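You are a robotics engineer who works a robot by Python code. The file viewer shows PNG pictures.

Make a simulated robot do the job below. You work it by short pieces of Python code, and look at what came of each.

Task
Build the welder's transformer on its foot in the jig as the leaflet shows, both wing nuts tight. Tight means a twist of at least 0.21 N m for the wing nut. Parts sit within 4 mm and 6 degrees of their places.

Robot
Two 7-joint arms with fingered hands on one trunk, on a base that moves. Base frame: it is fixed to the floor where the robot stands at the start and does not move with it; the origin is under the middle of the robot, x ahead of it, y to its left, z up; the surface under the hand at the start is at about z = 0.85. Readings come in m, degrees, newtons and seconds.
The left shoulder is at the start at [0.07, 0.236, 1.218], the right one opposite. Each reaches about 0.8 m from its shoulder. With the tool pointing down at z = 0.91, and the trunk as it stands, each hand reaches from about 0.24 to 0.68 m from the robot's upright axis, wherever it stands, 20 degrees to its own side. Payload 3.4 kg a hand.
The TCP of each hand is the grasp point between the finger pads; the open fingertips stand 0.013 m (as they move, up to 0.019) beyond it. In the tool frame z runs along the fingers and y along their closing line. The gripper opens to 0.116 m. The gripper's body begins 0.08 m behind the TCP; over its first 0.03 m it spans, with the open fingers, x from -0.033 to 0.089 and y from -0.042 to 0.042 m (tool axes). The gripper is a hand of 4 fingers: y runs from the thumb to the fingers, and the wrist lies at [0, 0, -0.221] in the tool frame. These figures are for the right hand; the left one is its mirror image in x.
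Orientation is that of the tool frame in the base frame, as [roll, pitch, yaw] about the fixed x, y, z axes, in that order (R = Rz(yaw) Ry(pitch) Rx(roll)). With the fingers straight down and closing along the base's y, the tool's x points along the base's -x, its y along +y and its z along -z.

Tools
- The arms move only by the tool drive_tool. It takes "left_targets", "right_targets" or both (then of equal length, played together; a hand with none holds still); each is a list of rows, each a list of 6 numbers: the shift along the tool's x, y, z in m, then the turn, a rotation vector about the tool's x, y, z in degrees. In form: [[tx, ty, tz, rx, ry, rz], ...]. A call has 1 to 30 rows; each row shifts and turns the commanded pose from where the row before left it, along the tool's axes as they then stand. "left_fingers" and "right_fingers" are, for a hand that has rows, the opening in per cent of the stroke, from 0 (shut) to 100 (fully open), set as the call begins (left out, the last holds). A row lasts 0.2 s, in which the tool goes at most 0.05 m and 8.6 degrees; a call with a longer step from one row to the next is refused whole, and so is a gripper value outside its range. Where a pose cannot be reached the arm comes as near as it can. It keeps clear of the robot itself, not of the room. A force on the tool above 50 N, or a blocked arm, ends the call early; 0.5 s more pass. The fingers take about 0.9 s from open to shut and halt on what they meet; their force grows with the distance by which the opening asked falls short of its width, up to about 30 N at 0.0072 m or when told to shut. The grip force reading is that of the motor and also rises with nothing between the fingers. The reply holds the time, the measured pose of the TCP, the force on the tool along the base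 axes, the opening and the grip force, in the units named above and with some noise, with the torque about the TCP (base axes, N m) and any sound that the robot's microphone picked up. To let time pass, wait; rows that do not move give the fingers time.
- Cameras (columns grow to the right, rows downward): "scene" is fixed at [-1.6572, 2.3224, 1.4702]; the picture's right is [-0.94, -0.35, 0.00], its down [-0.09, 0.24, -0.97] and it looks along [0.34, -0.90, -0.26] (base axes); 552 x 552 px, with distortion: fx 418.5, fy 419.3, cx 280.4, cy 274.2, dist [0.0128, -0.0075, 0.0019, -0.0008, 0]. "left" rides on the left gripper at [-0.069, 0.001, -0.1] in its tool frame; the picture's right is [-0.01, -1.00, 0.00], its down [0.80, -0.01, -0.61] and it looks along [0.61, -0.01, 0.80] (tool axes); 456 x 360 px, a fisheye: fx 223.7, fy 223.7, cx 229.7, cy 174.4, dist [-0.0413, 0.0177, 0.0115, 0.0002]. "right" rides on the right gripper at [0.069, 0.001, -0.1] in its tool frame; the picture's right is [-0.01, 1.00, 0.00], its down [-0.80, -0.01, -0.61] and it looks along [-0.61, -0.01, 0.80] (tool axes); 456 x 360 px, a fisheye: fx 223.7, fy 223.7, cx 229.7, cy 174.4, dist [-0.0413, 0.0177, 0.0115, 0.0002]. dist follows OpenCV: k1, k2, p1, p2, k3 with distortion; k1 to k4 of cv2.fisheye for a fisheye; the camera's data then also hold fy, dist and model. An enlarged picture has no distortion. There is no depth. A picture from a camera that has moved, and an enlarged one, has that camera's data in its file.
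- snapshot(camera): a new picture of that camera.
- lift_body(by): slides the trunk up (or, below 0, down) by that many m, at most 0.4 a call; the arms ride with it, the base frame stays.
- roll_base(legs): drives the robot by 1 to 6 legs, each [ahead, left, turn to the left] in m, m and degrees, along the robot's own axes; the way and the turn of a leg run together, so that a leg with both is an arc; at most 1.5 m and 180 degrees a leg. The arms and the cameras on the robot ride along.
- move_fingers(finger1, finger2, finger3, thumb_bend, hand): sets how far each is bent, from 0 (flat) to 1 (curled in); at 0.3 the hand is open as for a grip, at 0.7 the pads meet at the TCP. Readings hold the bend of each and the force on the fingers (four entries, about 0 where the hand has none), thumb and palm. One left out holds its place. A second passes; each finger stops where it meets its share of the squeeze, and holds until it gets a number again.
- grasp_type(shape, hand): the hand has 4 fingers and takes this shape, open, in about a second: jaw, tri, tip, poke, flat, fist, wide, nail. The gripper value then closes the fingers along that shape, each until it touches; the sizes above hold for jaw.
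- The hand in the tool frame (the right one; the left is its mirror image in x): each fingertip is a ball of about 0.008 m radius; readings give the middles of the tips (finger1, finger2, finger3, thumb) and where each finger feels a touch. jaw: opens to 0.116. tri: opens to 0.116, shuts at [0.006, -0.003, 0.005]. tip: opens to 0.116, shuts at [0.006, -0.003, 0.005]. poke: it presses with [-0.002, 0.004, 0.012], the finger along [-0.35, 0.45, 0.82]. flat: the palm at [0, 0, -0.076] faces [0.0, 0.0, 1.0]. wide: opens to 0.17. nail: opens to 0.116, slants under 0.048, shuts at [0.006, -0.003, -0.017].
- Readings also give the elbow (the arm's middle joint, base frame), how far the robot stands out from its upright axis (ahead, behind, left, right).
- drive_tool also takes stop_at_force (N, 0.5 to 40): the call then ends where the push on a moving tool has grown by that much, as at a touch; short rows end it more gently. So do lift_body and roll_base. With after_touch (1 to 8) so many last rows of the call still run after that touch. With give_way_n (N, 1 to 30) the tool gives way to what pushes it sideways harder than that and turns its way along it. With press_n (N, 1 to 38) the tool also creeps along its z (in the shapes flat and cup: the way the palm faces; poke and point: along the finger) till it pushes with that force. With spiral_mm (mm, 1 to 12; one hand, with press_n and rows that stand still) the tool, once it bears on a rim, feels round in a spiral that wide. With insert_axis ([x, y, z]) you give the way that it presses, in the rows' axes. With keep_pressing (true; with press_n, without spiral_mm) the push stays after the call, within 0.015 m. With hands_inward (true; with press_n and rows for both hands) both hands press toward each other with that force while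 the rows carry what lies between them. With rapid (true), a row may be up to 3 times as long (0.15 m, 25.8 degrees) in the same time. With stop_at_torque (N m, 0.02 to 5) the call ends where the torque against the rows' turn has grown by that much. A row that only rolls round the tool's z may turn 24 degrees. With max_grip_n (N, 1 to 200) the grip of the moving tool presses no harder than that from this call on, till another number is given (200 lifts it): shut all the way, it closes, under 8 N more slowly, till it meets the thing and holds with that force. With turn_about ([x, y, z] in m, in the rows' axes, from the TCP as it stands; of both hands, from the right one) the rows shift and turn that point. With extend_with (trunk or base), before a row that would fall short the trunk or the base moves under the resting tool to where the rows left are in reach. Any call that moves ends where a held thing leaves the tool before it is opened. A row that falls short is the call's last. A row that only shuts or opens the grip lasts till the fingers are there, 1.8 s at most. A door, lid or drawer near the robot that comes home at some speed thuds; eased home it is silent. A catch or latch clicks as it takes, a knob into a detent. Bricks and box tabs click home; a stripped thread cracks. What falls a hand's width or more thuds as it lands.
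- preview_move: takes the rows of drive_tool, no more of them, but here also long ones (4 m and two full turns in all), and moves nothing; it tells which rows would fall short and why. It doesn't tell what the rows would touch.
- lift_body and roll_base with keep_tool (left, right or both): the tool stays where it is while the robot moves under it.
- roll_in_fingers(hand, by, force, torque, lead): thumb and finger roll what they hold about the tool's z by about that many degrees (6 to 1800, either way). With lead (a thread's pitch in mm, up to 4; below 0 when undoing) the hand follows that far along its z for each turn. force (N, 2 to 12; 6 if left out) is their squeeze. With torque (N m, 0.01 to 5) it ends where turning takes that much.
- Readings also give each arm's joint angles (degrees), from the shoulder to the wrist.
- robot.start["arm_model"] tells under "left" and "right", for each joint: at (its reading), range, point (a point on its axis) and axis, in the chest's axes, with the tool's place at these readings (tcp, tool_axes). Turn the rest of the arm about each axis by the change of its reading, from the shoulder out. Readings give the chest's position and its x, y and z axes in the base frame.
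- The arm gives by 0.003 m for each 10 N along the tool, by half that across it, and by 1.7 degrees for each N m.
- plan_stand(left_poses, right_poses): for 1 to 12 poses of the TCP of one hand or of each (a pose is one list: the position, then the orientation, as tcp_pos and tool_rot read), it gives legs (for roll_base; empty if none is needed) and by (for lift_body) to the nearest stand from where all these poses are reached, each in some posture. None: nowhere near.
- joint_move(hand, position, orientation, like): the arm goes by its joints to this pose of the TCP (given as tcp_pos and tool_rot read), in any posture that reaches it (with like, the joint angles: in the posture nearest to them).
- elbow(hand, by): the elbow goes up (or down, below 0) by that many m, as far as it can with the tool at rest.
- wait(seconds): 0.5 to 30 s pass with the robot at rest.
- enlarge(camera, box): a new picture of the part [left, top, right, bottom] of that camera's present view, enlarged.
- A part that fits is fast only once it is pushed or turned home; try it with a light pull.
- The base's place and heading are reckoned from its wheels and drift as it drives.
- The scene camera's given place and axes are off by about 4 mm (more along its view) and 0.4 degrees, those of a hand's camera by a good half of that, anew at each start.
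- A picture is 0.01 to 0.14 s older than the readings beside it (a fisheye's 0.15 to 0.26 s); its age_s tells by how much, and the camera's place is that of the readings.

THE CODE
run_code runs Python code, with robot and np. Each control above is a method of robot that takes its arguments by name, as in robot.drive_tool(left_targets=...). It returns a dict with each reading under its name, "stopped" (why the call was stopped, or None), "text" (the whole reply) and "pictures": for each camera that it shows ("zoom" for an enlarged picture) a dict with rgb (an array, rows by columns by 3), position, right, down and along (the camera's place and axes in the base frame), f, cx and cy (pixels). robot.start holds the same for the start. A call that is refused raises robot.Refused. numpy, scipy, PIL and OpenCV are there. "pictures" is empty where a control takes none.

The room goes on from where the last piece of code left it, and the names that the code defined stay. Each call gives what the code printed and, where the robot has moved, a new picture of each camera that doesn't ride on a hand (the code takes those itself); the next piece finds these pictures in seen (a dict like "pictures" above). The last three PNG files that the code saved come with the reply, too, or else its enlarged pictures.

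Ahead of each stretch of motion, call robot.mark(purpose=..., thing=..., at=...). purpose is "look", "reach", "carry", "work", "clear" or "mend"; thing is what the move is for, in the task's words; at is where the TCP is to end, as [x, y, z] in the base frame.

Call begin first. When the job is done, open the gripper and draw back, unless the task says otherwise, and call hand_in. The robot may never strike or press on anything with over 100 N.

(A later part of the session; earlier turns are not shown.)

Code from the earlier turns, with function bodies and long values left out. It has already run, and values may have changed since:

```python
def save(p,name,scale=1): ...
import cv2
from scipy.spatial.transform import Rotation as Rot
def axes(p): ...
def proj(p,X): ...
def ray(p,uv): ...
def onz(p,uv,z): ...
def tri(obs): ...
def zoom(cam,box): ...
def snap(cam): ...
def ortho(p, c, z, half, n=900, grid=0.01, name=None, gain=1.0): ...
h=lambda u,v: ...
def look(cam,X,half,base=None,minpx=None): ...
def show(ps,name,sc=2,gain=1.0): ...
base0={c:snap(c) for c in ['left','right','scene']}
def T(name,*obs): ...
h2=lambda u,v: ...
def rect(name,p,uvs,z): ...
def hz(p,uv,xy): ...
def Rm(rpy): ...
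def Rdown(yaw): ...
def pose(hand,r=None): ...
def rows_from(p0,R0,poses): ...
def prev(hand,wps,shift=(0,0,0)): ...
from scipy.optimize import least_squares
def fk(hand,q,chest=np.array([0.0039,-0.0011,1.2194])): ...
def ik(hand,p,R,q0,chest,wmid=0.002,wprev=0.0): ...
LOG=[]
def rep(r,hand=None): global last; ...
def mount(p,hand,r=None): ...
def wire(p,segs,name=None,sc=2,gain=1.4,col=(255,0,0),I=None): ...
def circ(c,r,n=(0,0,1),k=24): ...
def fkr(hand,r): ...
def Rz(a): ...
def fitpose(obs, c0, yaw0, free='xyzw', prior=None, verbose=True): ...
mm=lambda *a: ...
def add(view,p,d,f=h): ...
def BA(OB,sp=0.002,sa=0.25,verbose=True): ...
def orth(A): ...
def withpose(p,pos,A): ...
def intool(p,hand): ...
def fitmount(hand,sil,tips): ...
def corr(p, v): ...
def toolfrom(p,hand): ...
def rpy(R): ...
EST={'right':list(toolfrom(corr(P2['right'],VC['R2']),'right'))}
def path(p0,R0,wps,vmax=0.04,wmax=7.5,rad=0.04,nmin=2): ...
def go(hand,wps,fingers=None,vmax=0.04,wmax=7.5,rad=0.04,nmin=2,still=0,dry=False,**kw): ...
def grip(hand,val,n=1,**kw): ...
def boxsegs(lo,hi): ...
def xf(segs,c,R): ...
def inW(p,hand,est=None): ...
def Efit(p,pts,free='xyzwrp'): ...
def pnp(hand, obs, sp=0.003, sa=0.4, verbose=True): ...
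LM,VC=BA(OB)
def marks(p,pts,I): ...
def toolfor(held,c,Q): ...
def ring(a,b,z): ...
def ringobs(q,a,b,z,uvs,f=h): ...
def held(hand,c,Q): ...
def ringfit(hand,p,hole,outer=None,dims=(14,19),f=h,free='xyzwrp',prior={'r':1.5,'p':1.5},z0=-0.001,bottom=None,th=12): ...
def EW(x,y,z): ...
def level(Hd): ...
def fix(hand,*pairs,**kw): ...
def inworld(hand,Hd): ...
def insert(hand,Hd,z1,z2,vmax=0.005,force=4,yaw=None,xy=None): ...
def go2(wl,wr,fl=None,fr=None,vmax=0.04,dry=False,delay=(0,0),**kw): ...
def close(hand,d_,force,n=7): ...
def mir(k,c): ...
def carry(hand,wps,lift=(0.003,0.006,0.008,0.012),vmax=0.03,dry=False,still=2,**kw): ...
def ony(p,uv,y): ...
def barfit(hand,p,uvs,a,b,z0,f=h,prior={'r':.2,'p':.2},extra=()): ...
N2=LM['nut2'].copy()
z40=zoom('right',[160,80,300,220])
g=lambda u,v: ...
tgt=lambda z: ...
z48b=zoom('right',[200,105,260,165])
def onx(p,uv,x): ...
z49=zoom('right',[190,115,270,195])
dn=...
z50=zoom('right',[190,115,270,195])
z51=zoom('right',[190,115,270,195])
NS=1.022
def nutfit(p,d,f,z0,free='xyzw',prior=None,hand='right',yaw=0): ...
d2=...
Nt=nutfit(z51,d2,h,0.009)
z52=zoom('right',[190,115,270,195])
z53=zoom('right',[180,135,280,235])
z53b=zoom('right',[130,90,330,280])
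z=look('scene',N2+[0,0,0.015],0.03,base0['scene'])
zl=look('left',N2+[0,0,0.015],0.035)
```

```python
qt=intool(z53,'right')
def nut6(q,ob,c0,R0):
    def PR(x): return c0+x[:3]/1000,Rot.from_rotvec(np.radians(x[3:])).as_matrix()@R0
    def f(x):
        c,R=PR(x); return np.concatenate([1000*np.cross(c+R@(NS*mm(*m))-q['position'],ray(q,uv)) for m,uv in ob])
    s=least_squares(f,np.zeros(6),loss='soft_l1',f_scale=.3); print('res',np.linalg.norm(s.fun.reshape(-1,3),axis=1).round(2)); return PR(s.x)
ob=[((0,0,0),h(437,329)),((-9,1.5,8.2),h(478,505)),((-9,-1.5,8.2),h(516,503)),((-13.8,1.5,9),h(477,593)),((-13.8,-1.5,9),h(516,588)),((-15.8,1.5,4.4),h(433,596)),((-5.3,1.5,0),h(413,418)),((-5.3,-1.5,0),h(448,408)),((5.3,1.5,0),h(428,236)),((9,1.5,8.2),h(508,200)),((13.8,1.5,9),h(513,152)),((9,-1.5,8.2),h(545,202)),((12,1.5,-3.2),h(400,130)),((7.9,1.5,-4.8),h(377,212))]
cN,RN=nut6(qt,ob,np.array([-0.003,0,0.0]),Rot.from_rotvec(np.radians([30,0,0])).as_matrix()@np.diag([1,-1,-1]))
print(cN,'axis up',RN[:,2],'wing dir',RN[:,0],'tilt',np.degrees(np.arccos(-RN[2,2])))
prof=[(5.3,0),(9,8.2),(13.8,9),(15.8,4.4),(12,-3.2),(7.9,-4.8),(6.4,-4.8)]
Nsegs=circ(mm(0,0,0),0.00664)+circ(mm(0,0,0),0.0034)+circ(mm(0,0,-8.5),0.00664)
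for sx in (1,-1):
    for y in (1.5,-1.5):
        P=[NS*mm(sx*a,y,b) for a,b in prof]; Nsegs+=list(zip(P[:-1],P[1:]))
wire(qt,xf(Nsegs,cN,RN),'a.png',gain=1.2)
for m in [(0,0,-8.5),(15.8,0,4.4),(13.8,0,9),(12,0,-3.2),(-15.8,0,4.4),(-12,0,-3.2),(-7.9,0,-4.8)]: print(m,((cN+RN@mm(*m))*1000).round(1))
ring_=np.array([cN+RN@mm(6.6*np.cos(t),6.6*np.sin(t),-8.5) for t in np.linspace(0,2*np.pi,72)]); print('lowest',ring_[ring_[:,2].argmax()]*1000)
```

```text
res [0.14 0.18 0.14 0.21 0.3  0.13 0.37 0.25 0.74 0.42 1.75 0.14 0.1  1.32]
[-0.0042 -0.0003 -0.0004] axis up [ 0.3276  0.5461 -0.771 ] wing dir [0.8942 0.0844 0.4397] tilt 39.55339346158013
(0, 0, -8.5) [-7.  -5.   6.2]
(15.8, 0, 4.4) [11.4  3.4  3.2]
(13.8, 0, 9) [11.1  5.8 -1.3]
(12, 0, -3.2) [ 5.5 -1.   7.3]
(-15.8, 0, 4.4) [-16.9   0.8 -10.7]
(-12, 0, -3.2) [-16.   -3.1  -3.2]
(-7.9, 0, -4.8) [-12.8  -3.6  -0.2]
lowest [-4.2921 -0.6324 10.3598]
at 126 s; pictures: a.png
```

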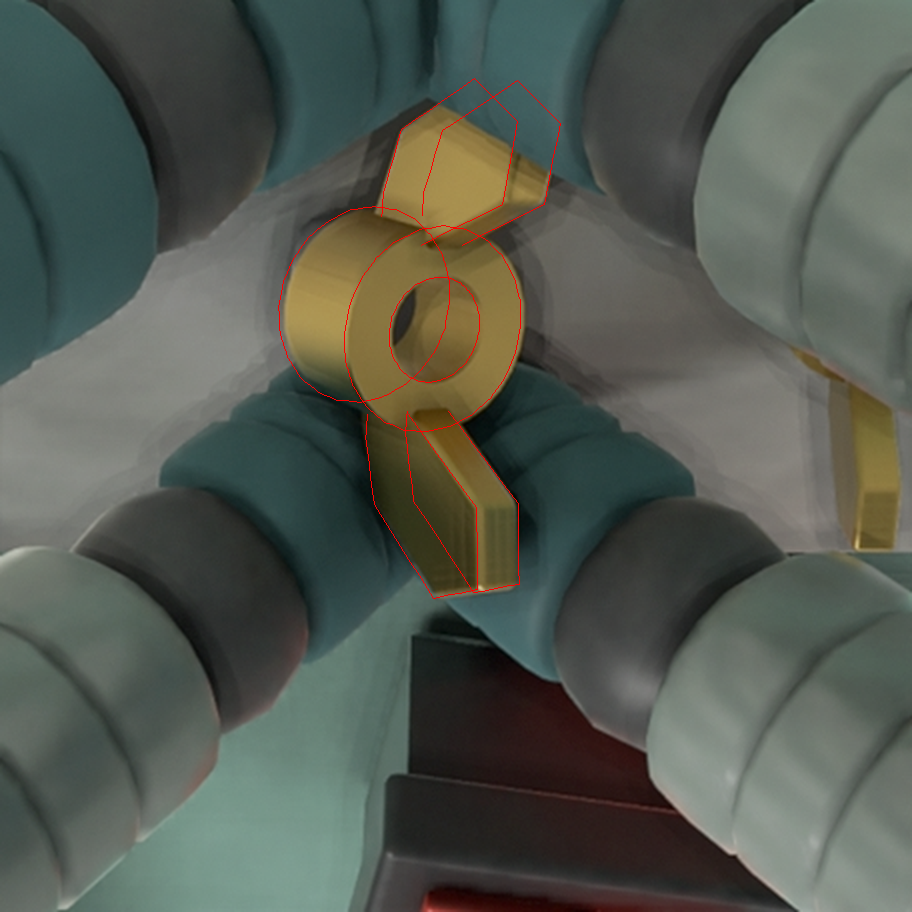

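```python
w=robot.wait(seconds=0.5); last=w; print(w['t'],w['right_finger forces'],w['right_fingertips'])
z54=zoom('right',[180,135,280,235])
a=cv2.cvtColor(z53['rgb'],cv2.COLOR_RGB2GRAY); b=cv2.cvtColor(z54['rgb'],cv2.COLOR_RGB2GRAY)
pts=np.array([[218,164],[245,252],[238,296],[214,118],[254,100],[189,106],[145,155],[300,315]],np.float32).reshape(-1,1,2)
n,st,er_=cv2.calcOpticalFlowPyrLK(a,b,pts,None,winSize=(25,25)); print((n-pts).reshape(-1,2).round(2))
```

```text
126.4 [0.1, 0.0, 0.0, 0.0, 0.0, 0.0] [[0.019, 0.0035, 0.0037], [-0.0188, 0.0016, 0.0025], [-0.0191, -0.0051, 0.0033], [0.0189, -0.0036, 0.003]]
[[-0.76  1.53]
 [ 0.15  0.2 ]
 [-0.06 -0.03]
 [-0.1   0.13]
 [ 0.37  0.27]
 [-0.19  0.11]
 [-0.22 -0.84]
 [-3.58 -4.46]]
at 126 s; pictures: scene, 318_zoom.png
```

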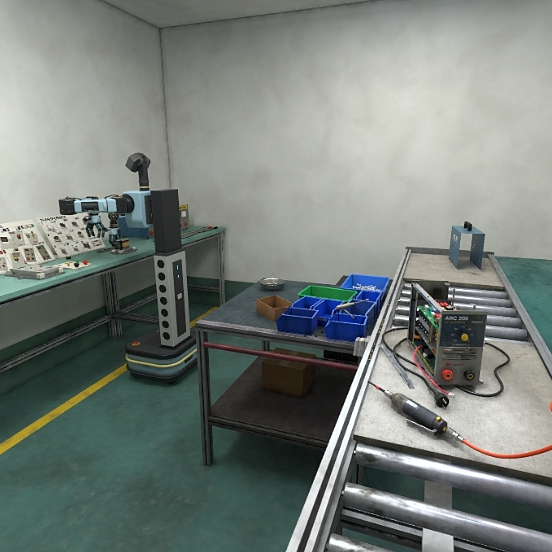

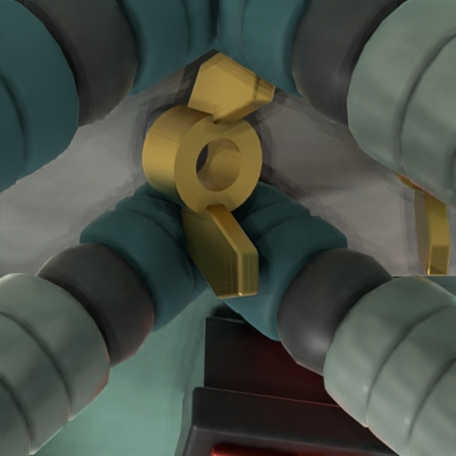

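```python
import inspect, time
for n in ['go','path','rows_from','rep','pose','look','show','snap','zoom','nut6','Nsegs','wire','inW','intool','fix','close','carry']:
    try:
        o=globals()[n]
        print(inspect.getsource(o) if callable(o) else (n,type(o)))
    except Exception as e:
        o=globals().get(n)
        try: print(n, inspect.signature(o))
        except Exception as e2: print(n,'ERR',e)
p=snap('right'); z=zoom('right',[180,115,290,225]); show([p,z],'a.png')
print(EST['right'])
```

```text
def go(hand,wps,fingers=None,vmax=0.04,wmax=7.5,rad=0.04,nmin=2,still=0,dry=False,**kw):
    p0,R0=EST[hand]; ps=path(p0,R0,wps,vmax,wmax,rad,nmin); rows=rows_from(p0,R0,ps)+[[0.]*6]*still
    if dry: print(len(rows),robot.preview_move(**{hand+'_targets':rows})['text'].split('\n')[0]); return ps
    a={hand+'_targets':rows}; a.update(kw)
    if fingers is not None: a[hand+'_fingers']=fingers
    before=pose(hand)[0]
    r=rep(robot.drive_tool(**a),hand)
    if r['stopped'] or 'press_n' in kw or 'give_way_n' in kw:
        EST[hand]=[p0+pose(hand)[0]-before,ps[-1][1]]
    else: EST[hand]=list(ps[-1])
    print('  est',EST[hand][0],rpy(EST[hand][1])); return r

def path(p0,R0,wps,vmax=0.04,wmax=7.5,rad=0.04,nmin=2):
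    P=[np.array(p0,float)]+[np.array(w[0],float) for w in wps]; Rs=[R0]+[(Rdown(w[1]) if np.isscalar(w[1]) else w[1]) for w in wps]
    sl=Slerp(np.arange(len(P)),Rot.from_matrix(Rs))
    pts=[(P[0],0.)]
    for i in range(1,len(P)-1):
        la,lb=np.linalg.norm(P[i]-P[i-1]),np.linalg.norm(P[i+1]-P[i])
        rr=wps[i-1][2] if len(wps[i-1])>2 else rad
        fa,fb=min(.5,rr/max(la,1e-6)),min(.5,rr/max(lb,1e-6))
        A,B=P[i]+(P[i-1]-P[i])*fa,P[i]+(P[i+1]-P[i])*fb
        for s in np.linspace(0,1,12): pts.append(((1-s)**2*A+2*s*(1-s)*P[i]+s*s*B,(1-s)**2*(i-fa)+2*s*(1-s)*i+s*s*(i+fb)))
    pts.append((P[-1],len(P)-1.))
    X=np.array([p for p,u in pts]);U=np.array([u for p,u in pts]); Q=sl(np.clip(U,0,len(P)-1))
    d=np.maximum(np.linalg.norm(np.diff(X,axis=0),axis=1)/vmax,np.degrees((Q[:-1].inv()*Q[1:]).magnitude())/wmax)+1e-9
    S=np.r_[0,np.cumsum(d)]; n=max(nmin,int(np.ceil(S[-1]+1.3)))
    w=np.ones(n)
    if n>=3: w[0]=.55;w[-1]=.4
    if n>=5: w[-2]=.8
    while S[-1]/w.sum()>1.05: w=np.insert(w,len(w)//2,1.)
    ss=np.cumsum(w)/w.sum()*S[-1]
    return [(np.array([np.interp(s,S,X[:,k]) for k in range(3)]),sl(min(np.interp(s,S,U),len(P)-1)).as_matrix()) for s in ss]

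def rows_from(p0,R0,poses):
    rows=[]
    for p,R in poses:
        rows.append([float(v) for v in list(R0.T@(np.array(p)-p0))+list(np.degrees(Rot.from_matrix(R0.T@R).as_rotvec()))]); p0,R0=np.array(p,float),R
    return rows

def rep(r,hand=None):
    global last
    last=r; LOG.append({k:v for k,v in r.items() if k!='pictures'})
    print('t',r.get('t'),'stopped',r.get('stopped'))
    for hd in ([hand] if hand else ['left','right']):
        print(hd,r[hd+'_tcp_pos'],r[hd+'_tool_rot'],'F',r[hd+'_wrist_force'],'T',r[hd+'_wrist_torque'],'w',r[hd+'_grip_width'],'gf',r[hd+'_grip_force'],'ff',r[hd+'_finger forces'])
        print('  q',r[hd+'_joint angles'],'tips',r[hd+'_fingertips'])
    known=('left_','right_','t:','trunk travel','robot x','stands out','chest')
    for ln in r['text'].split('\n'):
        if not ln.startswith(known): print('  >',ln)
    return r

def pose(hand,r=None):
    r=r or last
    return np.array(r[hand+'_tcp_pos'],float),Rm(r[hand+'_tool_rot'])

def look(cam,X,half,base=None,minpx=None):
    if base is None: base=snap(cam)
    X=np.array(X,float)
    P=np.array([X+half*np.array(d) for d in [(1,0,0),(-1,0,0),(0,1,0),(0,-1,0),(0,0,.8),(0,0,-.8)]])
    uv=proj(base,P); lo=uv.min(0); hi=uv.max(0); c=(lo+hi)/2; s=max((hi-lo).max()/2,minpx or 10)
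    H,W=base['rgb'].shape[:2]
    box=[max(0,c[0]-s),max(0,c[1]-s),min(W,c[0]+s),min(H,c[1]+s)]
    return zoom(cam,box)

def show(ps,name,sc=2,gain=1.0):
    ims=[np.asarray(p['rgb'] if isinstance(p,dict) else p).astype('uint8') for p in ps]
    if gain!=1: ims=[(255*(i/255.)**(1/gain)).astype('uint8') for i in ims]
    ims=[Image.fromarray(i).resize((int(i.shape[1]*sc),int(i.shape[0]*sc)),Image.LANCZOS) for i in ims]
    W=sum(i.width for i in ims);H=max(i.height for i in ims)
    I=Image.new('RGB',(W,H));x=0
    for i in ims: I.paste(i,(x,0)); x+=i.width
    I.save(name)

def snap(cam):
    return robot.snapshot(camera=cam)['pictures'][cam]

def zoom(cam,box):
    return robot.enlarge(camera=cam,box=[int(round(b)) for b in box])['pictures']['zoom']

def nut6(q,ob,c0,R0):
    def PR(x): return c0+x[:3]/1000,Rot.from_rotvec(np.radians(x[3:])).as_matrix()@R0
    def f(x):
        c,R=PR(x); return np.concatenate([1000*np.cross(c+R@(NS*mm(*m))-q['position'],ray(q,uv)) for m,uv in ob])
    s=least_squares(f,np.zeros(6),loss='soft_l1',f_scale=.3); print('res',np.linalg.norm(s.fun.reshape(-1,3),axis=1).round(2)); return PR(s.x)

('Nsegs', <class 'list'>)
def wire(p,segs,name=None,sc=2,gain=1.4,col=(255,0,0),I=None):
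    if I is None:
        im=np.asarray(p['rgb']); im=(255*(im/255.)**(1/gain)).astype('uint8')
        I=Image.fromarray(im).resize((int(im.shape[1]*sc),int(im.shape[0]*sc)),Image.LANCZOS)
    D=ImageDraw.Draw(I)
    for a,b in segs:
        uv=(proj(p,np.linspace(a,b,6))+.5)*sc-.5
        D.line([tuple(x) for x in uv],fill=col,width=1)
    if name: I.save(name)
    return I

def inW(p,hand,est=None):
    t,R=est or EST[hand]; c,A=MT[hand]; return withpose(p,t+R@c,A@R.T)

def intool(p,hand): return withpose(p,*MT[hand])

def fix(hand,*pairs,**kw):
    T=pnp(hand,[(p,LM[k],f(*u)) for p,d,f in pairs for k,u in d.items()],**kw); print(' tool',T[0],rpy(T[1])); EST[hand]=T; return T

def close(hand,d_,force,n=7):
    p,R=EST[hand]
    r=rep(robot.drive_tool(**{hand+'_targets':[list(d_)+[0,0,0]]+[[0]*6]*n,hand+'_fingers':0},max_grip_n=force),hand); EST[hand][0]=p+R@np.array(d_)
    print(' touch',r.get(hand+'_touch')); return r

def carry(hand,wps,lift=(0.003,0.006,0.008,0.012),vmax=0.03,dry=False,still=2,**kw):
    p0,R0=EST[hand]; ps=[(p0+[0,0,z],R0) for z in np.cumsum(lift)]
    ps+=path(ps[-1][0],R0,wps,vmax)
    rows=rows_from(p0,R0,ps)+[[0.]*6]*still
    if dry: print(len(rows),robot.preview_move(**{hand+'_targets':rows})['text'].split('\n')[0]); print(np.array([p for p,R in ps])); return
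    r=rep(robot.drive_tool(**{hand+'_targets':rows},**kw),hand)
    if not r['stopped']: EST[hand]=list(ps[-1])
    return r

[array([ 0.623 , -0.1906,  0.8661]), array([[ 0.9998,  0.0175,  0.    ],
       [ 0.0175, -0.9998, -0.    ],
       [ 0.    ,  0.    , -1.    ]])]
at 126 s; pictures: a.png
```

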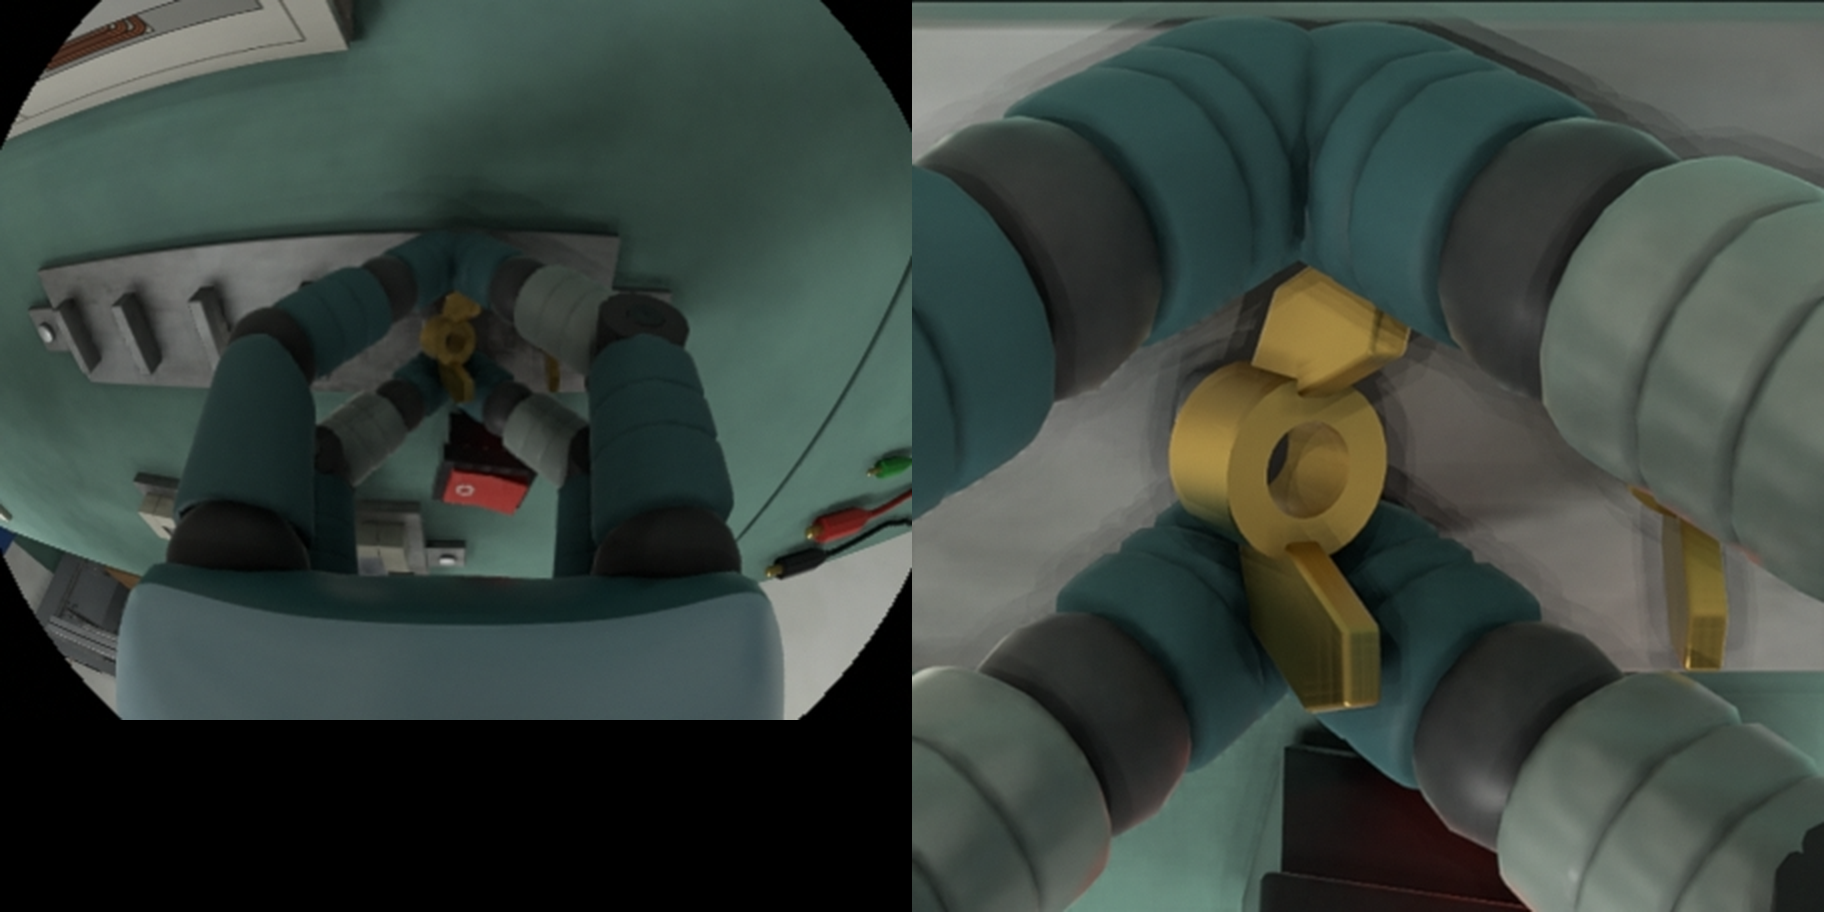

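```python
EST['right'][0]=np.array([0.6235,-0.1903,0.868])
q=inW(p,'right')
for n,uv in dict(rackR1=(618,237),tab=(670,292),cable1=(905,275),cable2=(830,415),cable3=(745,525),clipg=(872,470),clipr=(812,532),clipk=(770,572),sw1=(520,512),sw2=(535,475)).items():
    print(n,onz(q,h(*uv),0.85))
print([ (j['range']) for j in robot.start['arm_model']['right']['joints']] if 'joints' in robot.start['arm_model']['right'] else robot.start['arm_model']['right'])
s=look('scene',[0.58,-0.25,0.87],0.2,base0['scene']); l=snap('left'); show([s,l],'a.png')
```

```text
rackR1 [ 0.6453 -0.2375  0.85  ]
tab [ 0.6275 -0.2599  0.85  ]
cable1 [ 0.6466 -0.3878  0.85  ]
cable2 [ 0.5611 -0.3893  0.85  ]
cable3 [ 0.4548 -0.3869  0.85  ]
clipg [ 0.4939 -0.4975  0.85  ]
clipr [ 0.4111 -0.4923  0.85  ]
clipk [ 0.3357 -0.4937  0.85  ]
sw1 [ 0.5018 -0.2224  0.85  ]
sw2 [ 0.5334 -0.2255  0.85  ]
{'at': [-3.4, 140.92, 27.45, 122.23, -36.84, 77.64, 130.83], 'range': [[-66.0, 170.0], [-23.0, 147.0], [-147.0, 147.0], [2.0, 144.0], [-164.0, 164.0], [-115.0, 115.0], [-172.0, 172.0]], 'point': [[0.0671, -0.1686, 0.0003], [0.0671, -0.2355, 0.0004], [0.0707, -0.2872, 0.064], [0.105, -0.3976, 0.2193], [0.1918, -0.3453, 0.2213], [0.3445, -0.2135, 0.1778], [0.3447, -0.2135, 0.1228]], 'axis': [[0.0, -1.0, 0.0004], [-0.9984, 0.0, 0.0569], [0.0442, -0.63, 0.7753], [-0.4285, 0.6891, 0.5844], [0.7399, 0.6388, -0.2108], [-0.6539, 0.7566, -0.0021], [0.004, 0.0006, -1.0]], 'slides': [False, False, False, False, False, False, False], 'tcp': [0.3453, -0.2134, -0.0437], 'tool_axes': [[-1.0, -0.0001, -0.004], [-0.0001, 1.0, 0.0006], [0.004, 0.0006, -1.0]]}
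at 126 s; pictures: none, as the robot has not moved
```

```python
pics={k:v for k,v in globals().items() if isinstance(v,dict) and 'rgb' in v}
print([(k,np.round(v['position'],3).tolist(),int(v['f'])) for k,v in pics.items() if v['position'][0]>0.55 and v['position'][1]<-0.1])
print({k:LM[k] for k in ['pin','nut1','rk+-','rk--']})
show([s,l],'r01.png')
```

```text
[('z', [0.692, -0.19, 0.968], 880), ('q', [0.693, -0.19, 0.967], 223), ('p', [0.692, -0.19, 0.968], 223), ('z16', [0.616, -0.197, 1.006], 549), ('z17', [0.617, -0.198, 0.971], 504), ('z18', [0.615, -0.196, 0.968], 504), ('z22', [0.662, -0.312, 1.015], 629), ('z32', [0.661, -0.313, 1.015], 822), ('z33', [0.66, -0.314, 0.963], 504), ('z34', [0.66, -0.315, 0.962], 504), ('z40', [0.694, -0.189, 1.005], 652), ('z48', [0.694, -0.191, 1.006], 652), ('z48b', [0.694, -0.191, 1.006], 1615), ('z48c', [0.694, -0.191, 1.006], 223), ('z49', [0.695, -0.19, 0.973], 1226), ('z50', [0.694, -0.189, 0.971], 1226), ('z51', [0.692, -0.19, 0.968], 1226), ('z52', [0.692, -0.19, 0.968], 1226), ('z53', [0.692, -0.19, 0.968], 973), ('z53b', [0.692, -0.19, 0.968], 428), ('z54', [0.692, -0.19, 0.968], 973)]
{'pin': array([ 0.6165, -0.1822,  0.8571]), 'nut1': array([ 0.6169, -0.2194,  0.8604]), 'rk+-': array([ 0.6473, -0.2373,  0.8507]), 'rk--': array([ 0.5873, -0.2374,  0.851 ])}
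at 126 s; pictures: none, as the robot has not moved
```

```python
import os
show([z48b,z49],'r02.png')
print(os.path.abspath('r02.png'), os.path.getsize('r02.png'), os.path.getsize('r01.png'))
```

```text
/workdir/runs/start0/r02.png 971412 1497331
at 126 s; pictures: r02.png
```

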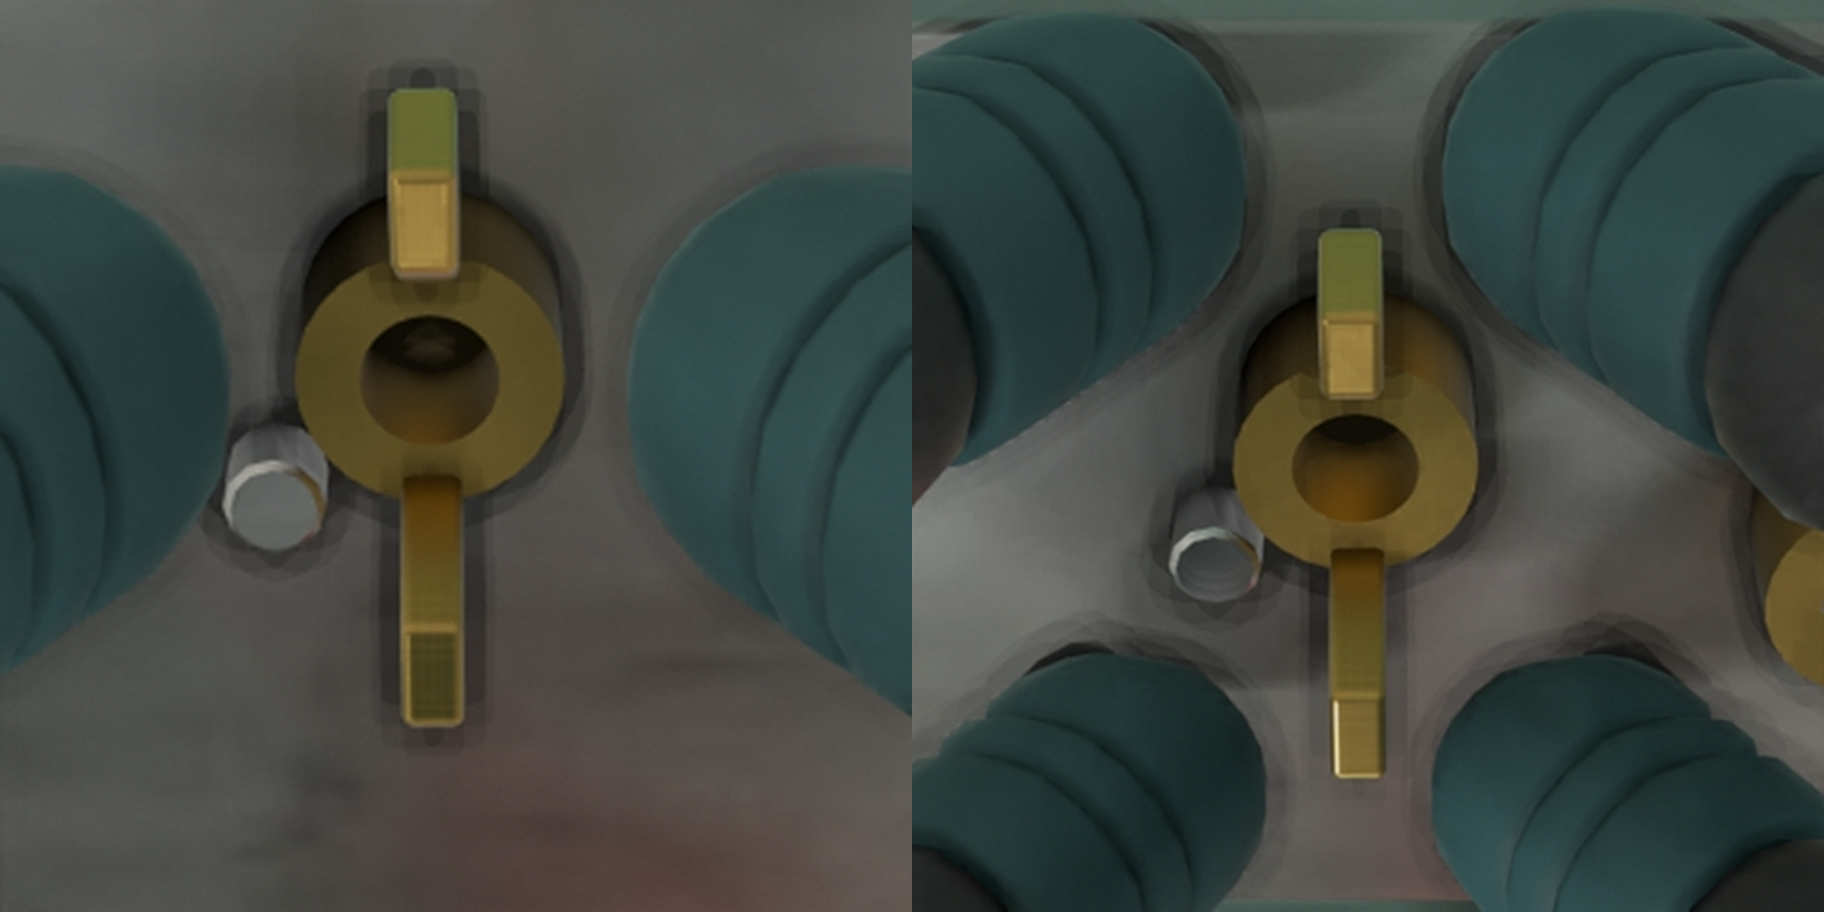

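View /workdir/runs/start0/r01.png

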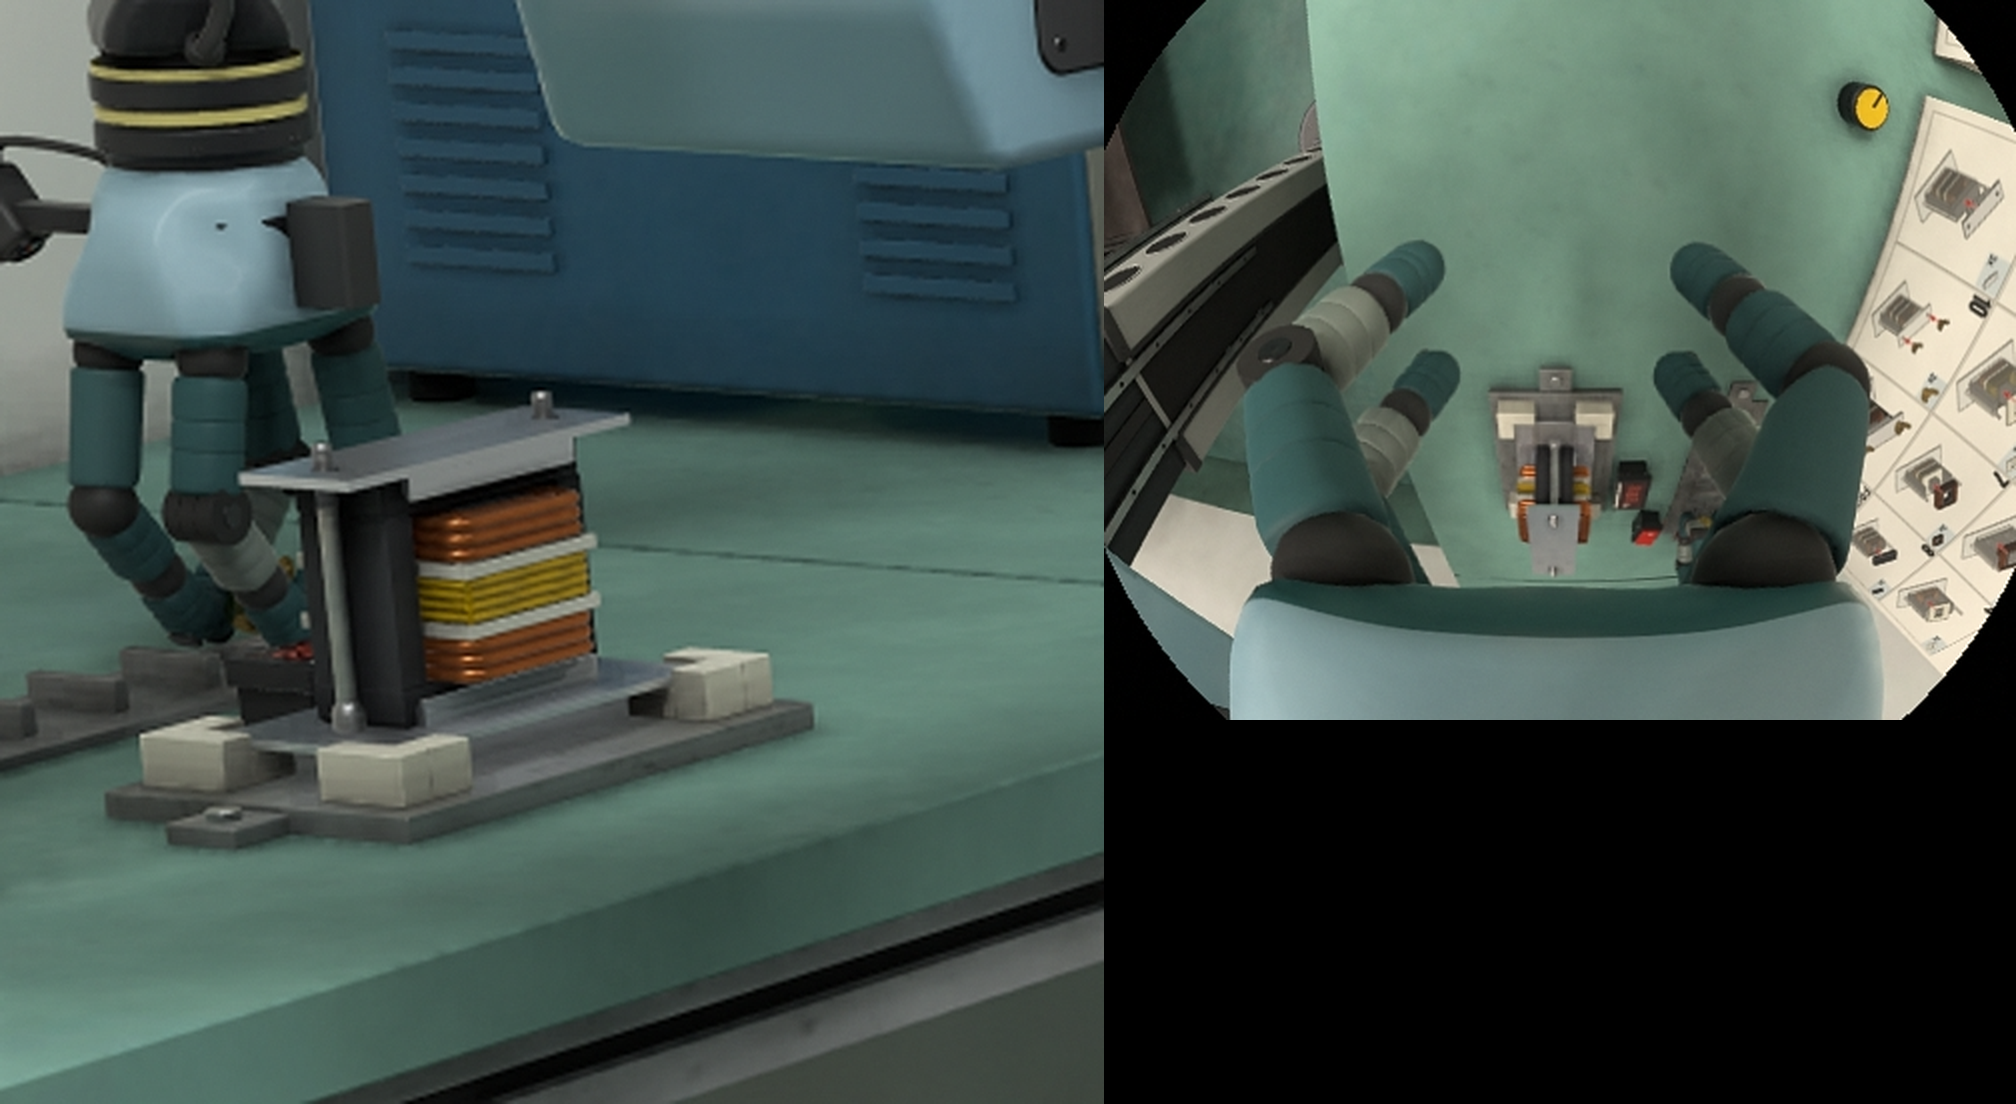

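```python
show([z40,z50],'r03.png')
for L in LOG[-14:]: print(L['t'],L['right_tcp_pos'],L['right_tool_rot'],L['right_grip_width'],L['right_finger forces'],L['right_wrist_force'])
print(LOG[-1]['right_fingertips'])
```

```text
94.9 [0.6232, -0.1873, 0.9066] [-179.9, -0.3, 0.6] 0.0145 [0.1, 0.0, 0.0, 0.0, 0.0, 0.0] [0.2, -0.3, -0.3]
99.6 [0.6243, -0.1908, 0.9056] [-179.9, -0.3, 0.6] 0.0145 [0.0, 0.0, 0.0, 0.1, 0.0, 0.0] [0.1, 0.1, -0.5]
102.2 [0.6245, -0.1907, 0.9054] [-179.9, -0.2, 0.6] 0.0145 [0.0, 0.0, 0.0, 0.1, 0.0, 0.1] [-0.6, 0.6, 0.4]
103.4 [0.6242, -0.1909, 0.9057] [-179.9, -0.3, 0.6] 0.0145 [0.1, 0.0, 0.1, 0.0, 0.0, 0.1] [-0.2, -0.3, -0.1]
105.5 [0.6243, -0.1907, 0.9071] [-179.9, -0.3, 0.6] 0.0145 [0.0, 0.0, 0.0, 0.1, 0.0, 0.1] [-0.3, 0.3, 1.1]
106.8 [0.6243, -0.1907, 0.9071] [-179.9, -0.3, 0.6] 0.0145 [0.0, 0.0, 0.1, 0.0, 0.1, 0.1] [-0.6, -1.0, 0.2]
109.0 [0.6244, -0.1907, 0.9071] [-179.9, -0.3, 0.6] 0.0145 [0.1, 0.0, 0.0, 0.0, 0.0, 0.0] [0.5, -0.5, 0.5]
112.7 [0.6238, -0.1904, 0.9071] [-179.9, -0.3, 0.6] 0.0145 [0.0, 0.1, 0.0, 0.0, 0.0, 0.0] [0.2, 0.0, -0.4]
114.6 [0.6237, -0.1903, 0.9073] [-179.9, -0.3, 0.6] 0.0145 [0.0, 0.0, 0.0, 0.1, 0.0, 0.0] [1.1, 0.1, -0.6]
116.2 [0.6238, -0.1903, 0.9072] [-179.9, -0.3, 0.6] 0.0145 [0.0, 0.0, 0.0, 0.0, 0.0, 0.0] [-0.3, 0.9, -0.1]
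119.5 [0.6255, -0.1897, 0.8731] [-179.9, -0.3, 0.6] 0.0085 [0.1, 0.0, 0.0, 0.1, 0.0, 0.0] [-0.2, -0.2, 0.5]
122.0 [0.6252, -0.1898, 0.8719] [-179.9, -0.3, 0.6] 0.0002 [0.0, 12.0, 11.7, 0.1, 0.1, 0.0] [1.0, -0.8, 2.2]
123.8 [0.6241, -0.1894, 0.8694] [-179.9, -0.3, 0.6] 0.0083 [0.1, 0.1, 0.0, 0.0, 0.0, 0.0] [-0.5, -0.1, -0.3]
125.9 [0.6242, -0.1895, 0.8693] [-179.9, -0.3, 0.6] 0.0001 [0.0, 0.0, 0.1, 0.2, 0.1, 0.0] [0.0, 0.5, -0.3]
[[0.019, 0.0035, 0.0037], [-0.0188, 0.0016, 0.0025], [-0.0191, -0.0051, 0.0033], [0.0189, -0.0036, 0.003]]
at 126 s; pictures: r03.png
```

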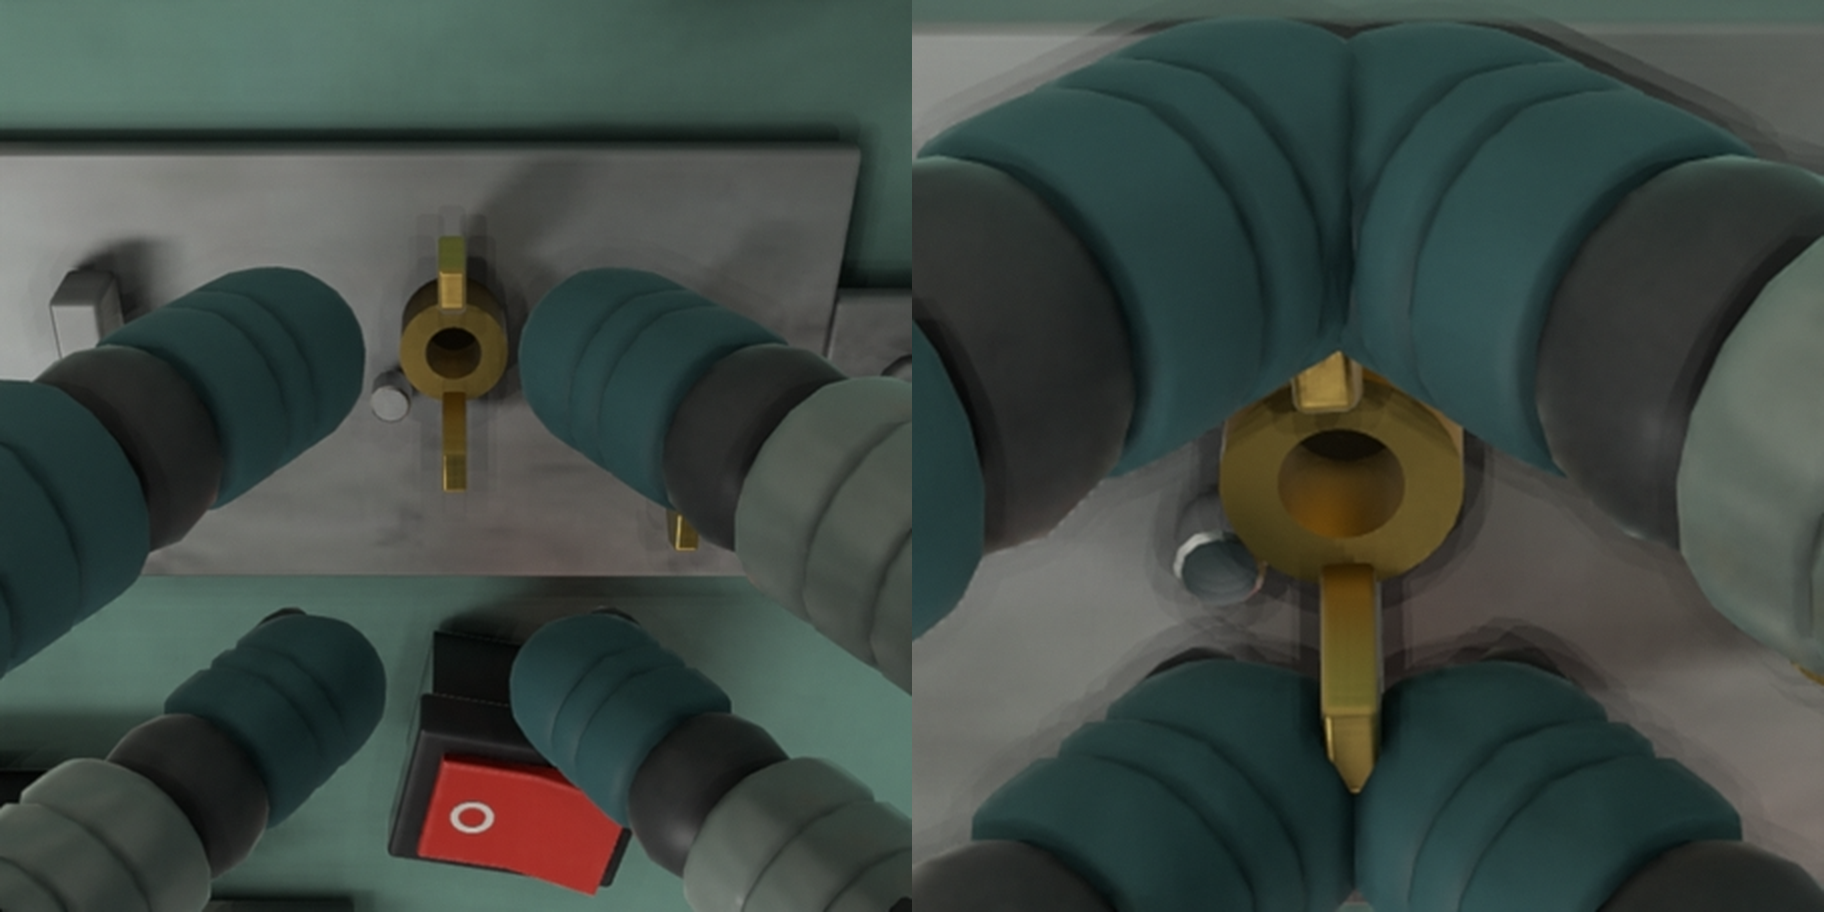

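```python
zn=zoom('right',[190,125,270,205])
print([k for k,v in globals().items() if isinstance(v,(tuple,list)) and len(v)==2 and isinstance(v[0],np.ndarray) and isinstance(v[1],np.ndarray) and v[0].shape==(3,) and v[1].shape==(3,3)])
show([z51,zn],'r04.png',gain=1.3)
```

```text
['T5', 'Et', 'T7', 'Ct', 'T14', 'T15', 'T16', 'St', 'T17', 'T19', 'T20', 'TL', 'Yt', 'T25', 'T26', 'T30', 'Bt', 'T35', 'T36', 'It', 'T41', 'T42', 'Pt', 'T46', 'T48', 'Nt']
at 126 s; pictures: r04.png
```

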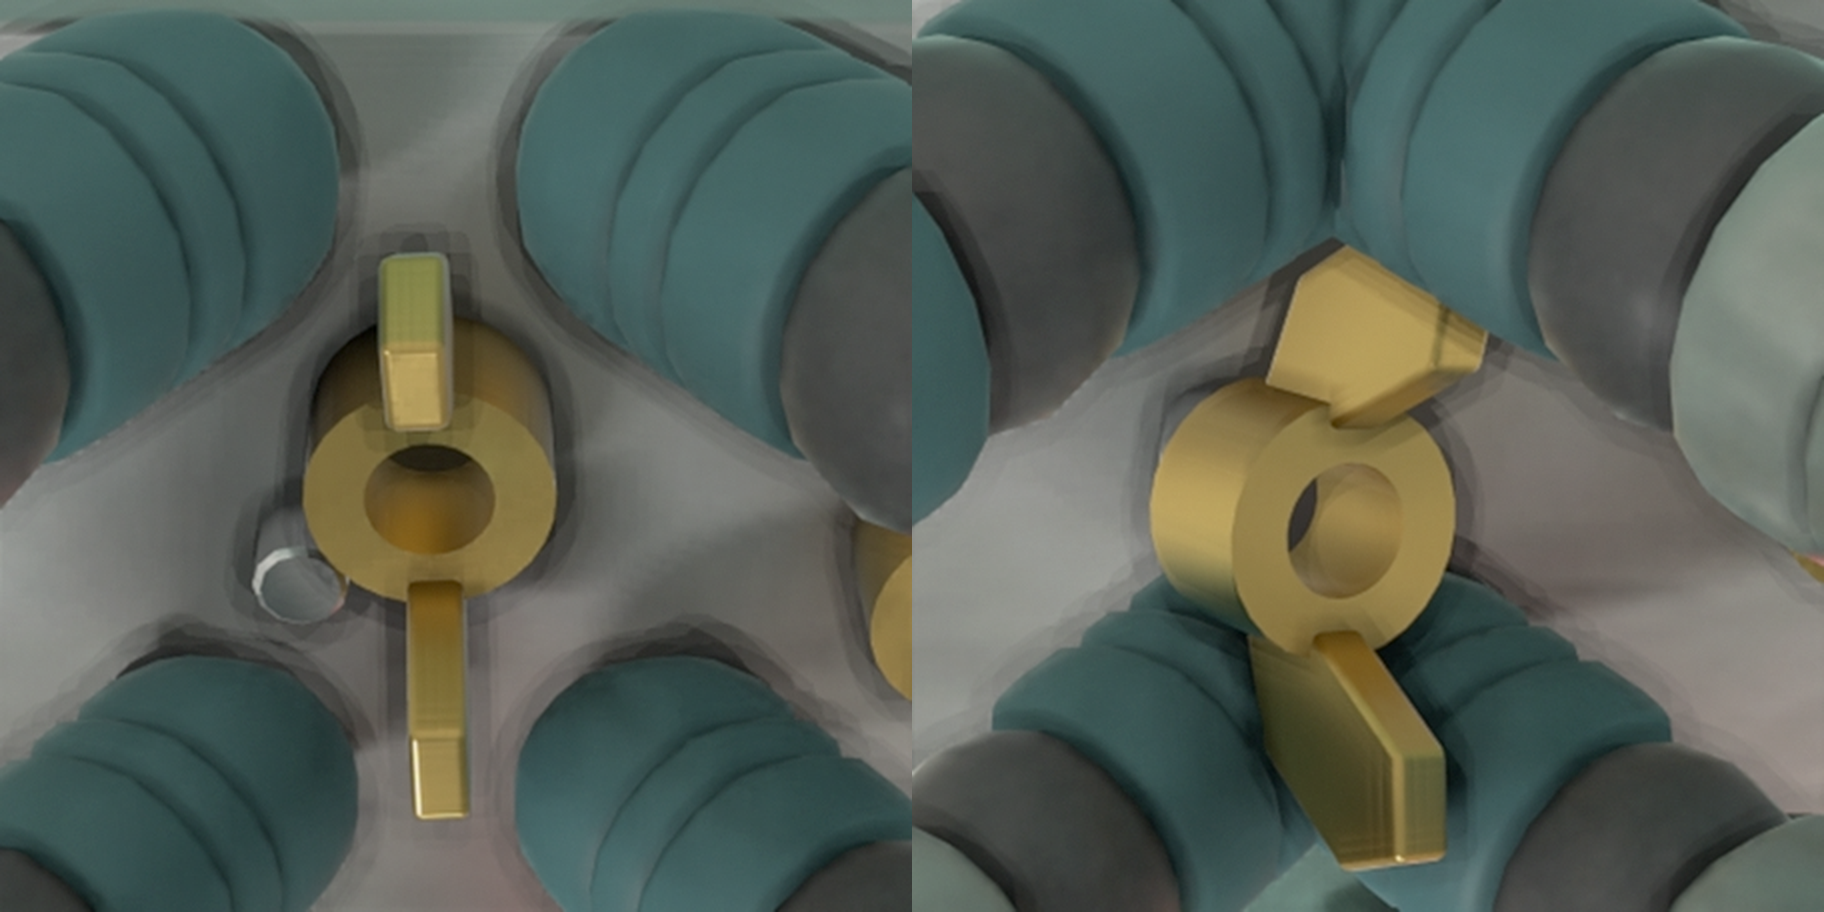

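```python
q51=intool(z51,'right'); qn=intool(zn,'right')
pinT=onz(q51,h(298,586),0.0112); print('pin top in tool',pinT*1000)
print('Nt',Nt)
u=np.array([0.33,0.55,-0.77]);u/=np.linalg.norm(u); w=np.array([.9,0,.4]); w-=u*(w@u); w/=np.linalg.norm(w)
R0=np.c_[w,np.cross(u,w),u]; c0=np.array([-4.2,-.3,-.4])/1000
ob=[((0,0,0),h2(1344,531)),((13.8,0,9.0),h2(1484,352)),((-13.8,0,9.0),h2(1424,861)),((-9,0,8.2),h2(1419,758)),((-5.3,0,0),h2(1337,634)),((5.3,0,0),h2(1352,426)),((7.9,1.5,-4.8),h2(1268,383)),((-15.8,1.5,4.4),h2(1340,865))]
c,R=nut6(qn,ob,c0,R0); print(c*1000,R)
mouth=c-R[:,2]*0.009; print('mouth',mouth*1000)
def ring(c,r,R=np.eye(3),n=20):
    P=[c+R@np.array([r*np.cos(a),r*np.sin(a),0]) for a in np.linspace(0,2*np.pi,n+1)]; return list(zip(P[:-1],P[1:]))
I=wire(qn,xf(Nsegs,c,R)+ring(mouth,0.0034,R)); wire(qn,ring(pinT,0.0024)+ring(pinT+[0,0,.006],0.0026),'r05.png',col=(0,255,255),I=I)
```

```text
pin top in tool [-8.59   -7.6744 11.2   ]
Nt (array([-0.0005, -0.0003,  0.0077]), array([[ 0.9994, -0.0338,  0.    ],
       [-0.0338, -0.9994,  0.    ],
       [-0.    , -0.    , -1.    ]]))
res [0.46 0.22 0.04 0.69 0.24 0.85 1.02 0.47]
[-6.0122 -0.3945  1.3855] [[ 0.9804  0.1767  0.0877]
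 [ 0.0926 -0.8048  0.5863]
 [ 0.1742 -0.5667 -0.8053]]
mouth [-6.8016 -5.6714  8.6333]
at 126 s; pictures: r05.png
```

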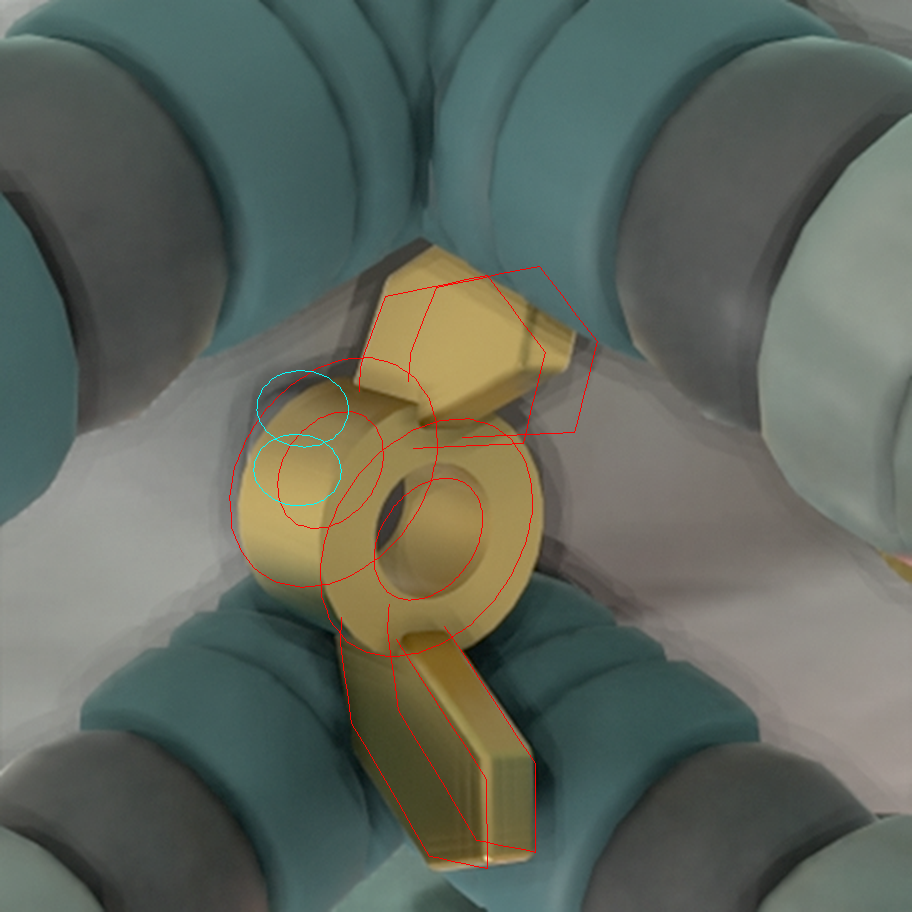

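```python
ob=[((0,0,0),h2(1344,531)),((9,1.5,8.2),h2(1441,362)),((9,-1.5,8.2),h2(1480,371)),((-13.8,0,9.0),h2(1424,861)),((-9,0,8.2),h2(1419,758)),((-5.3,0,0),h2(1337,634)),((5.3,0,0),h2(1352,426)),((12,1.5,-3.2),h2(1301,271)),((-15.8,1.5,4.4),h2(1340,865))]
c,R=nut6(qn,ob,c0,R0); print(c*1000,R)
mouth=c-R[:,2]*0.009; print('mouth',mouth*1000)
I=wire(qn,xf(Nsegs,c,R)+ring(mouth,0.0034,R)); wire(qn,ring(pinT,0.0024)+ring(pinT+[0,0,.006],0.0026),'r06.png',col=(0,255,255),I=I)
```

```text
res [0.09 0.52 0.29 0.13 0.25 0.16 0.25 0.11 0.35]
[-3.5368 -0.2329 -1.06  ] [[ 0.8938  0.3125  0.3217]
 [ 0.0923 -0.83    0.55  ]
 [ 0.4389 -0.4619 -0.7707]]
mouth [-6.4317 -5.183   5.8766]
at 126 s; pictures: r06.png
```

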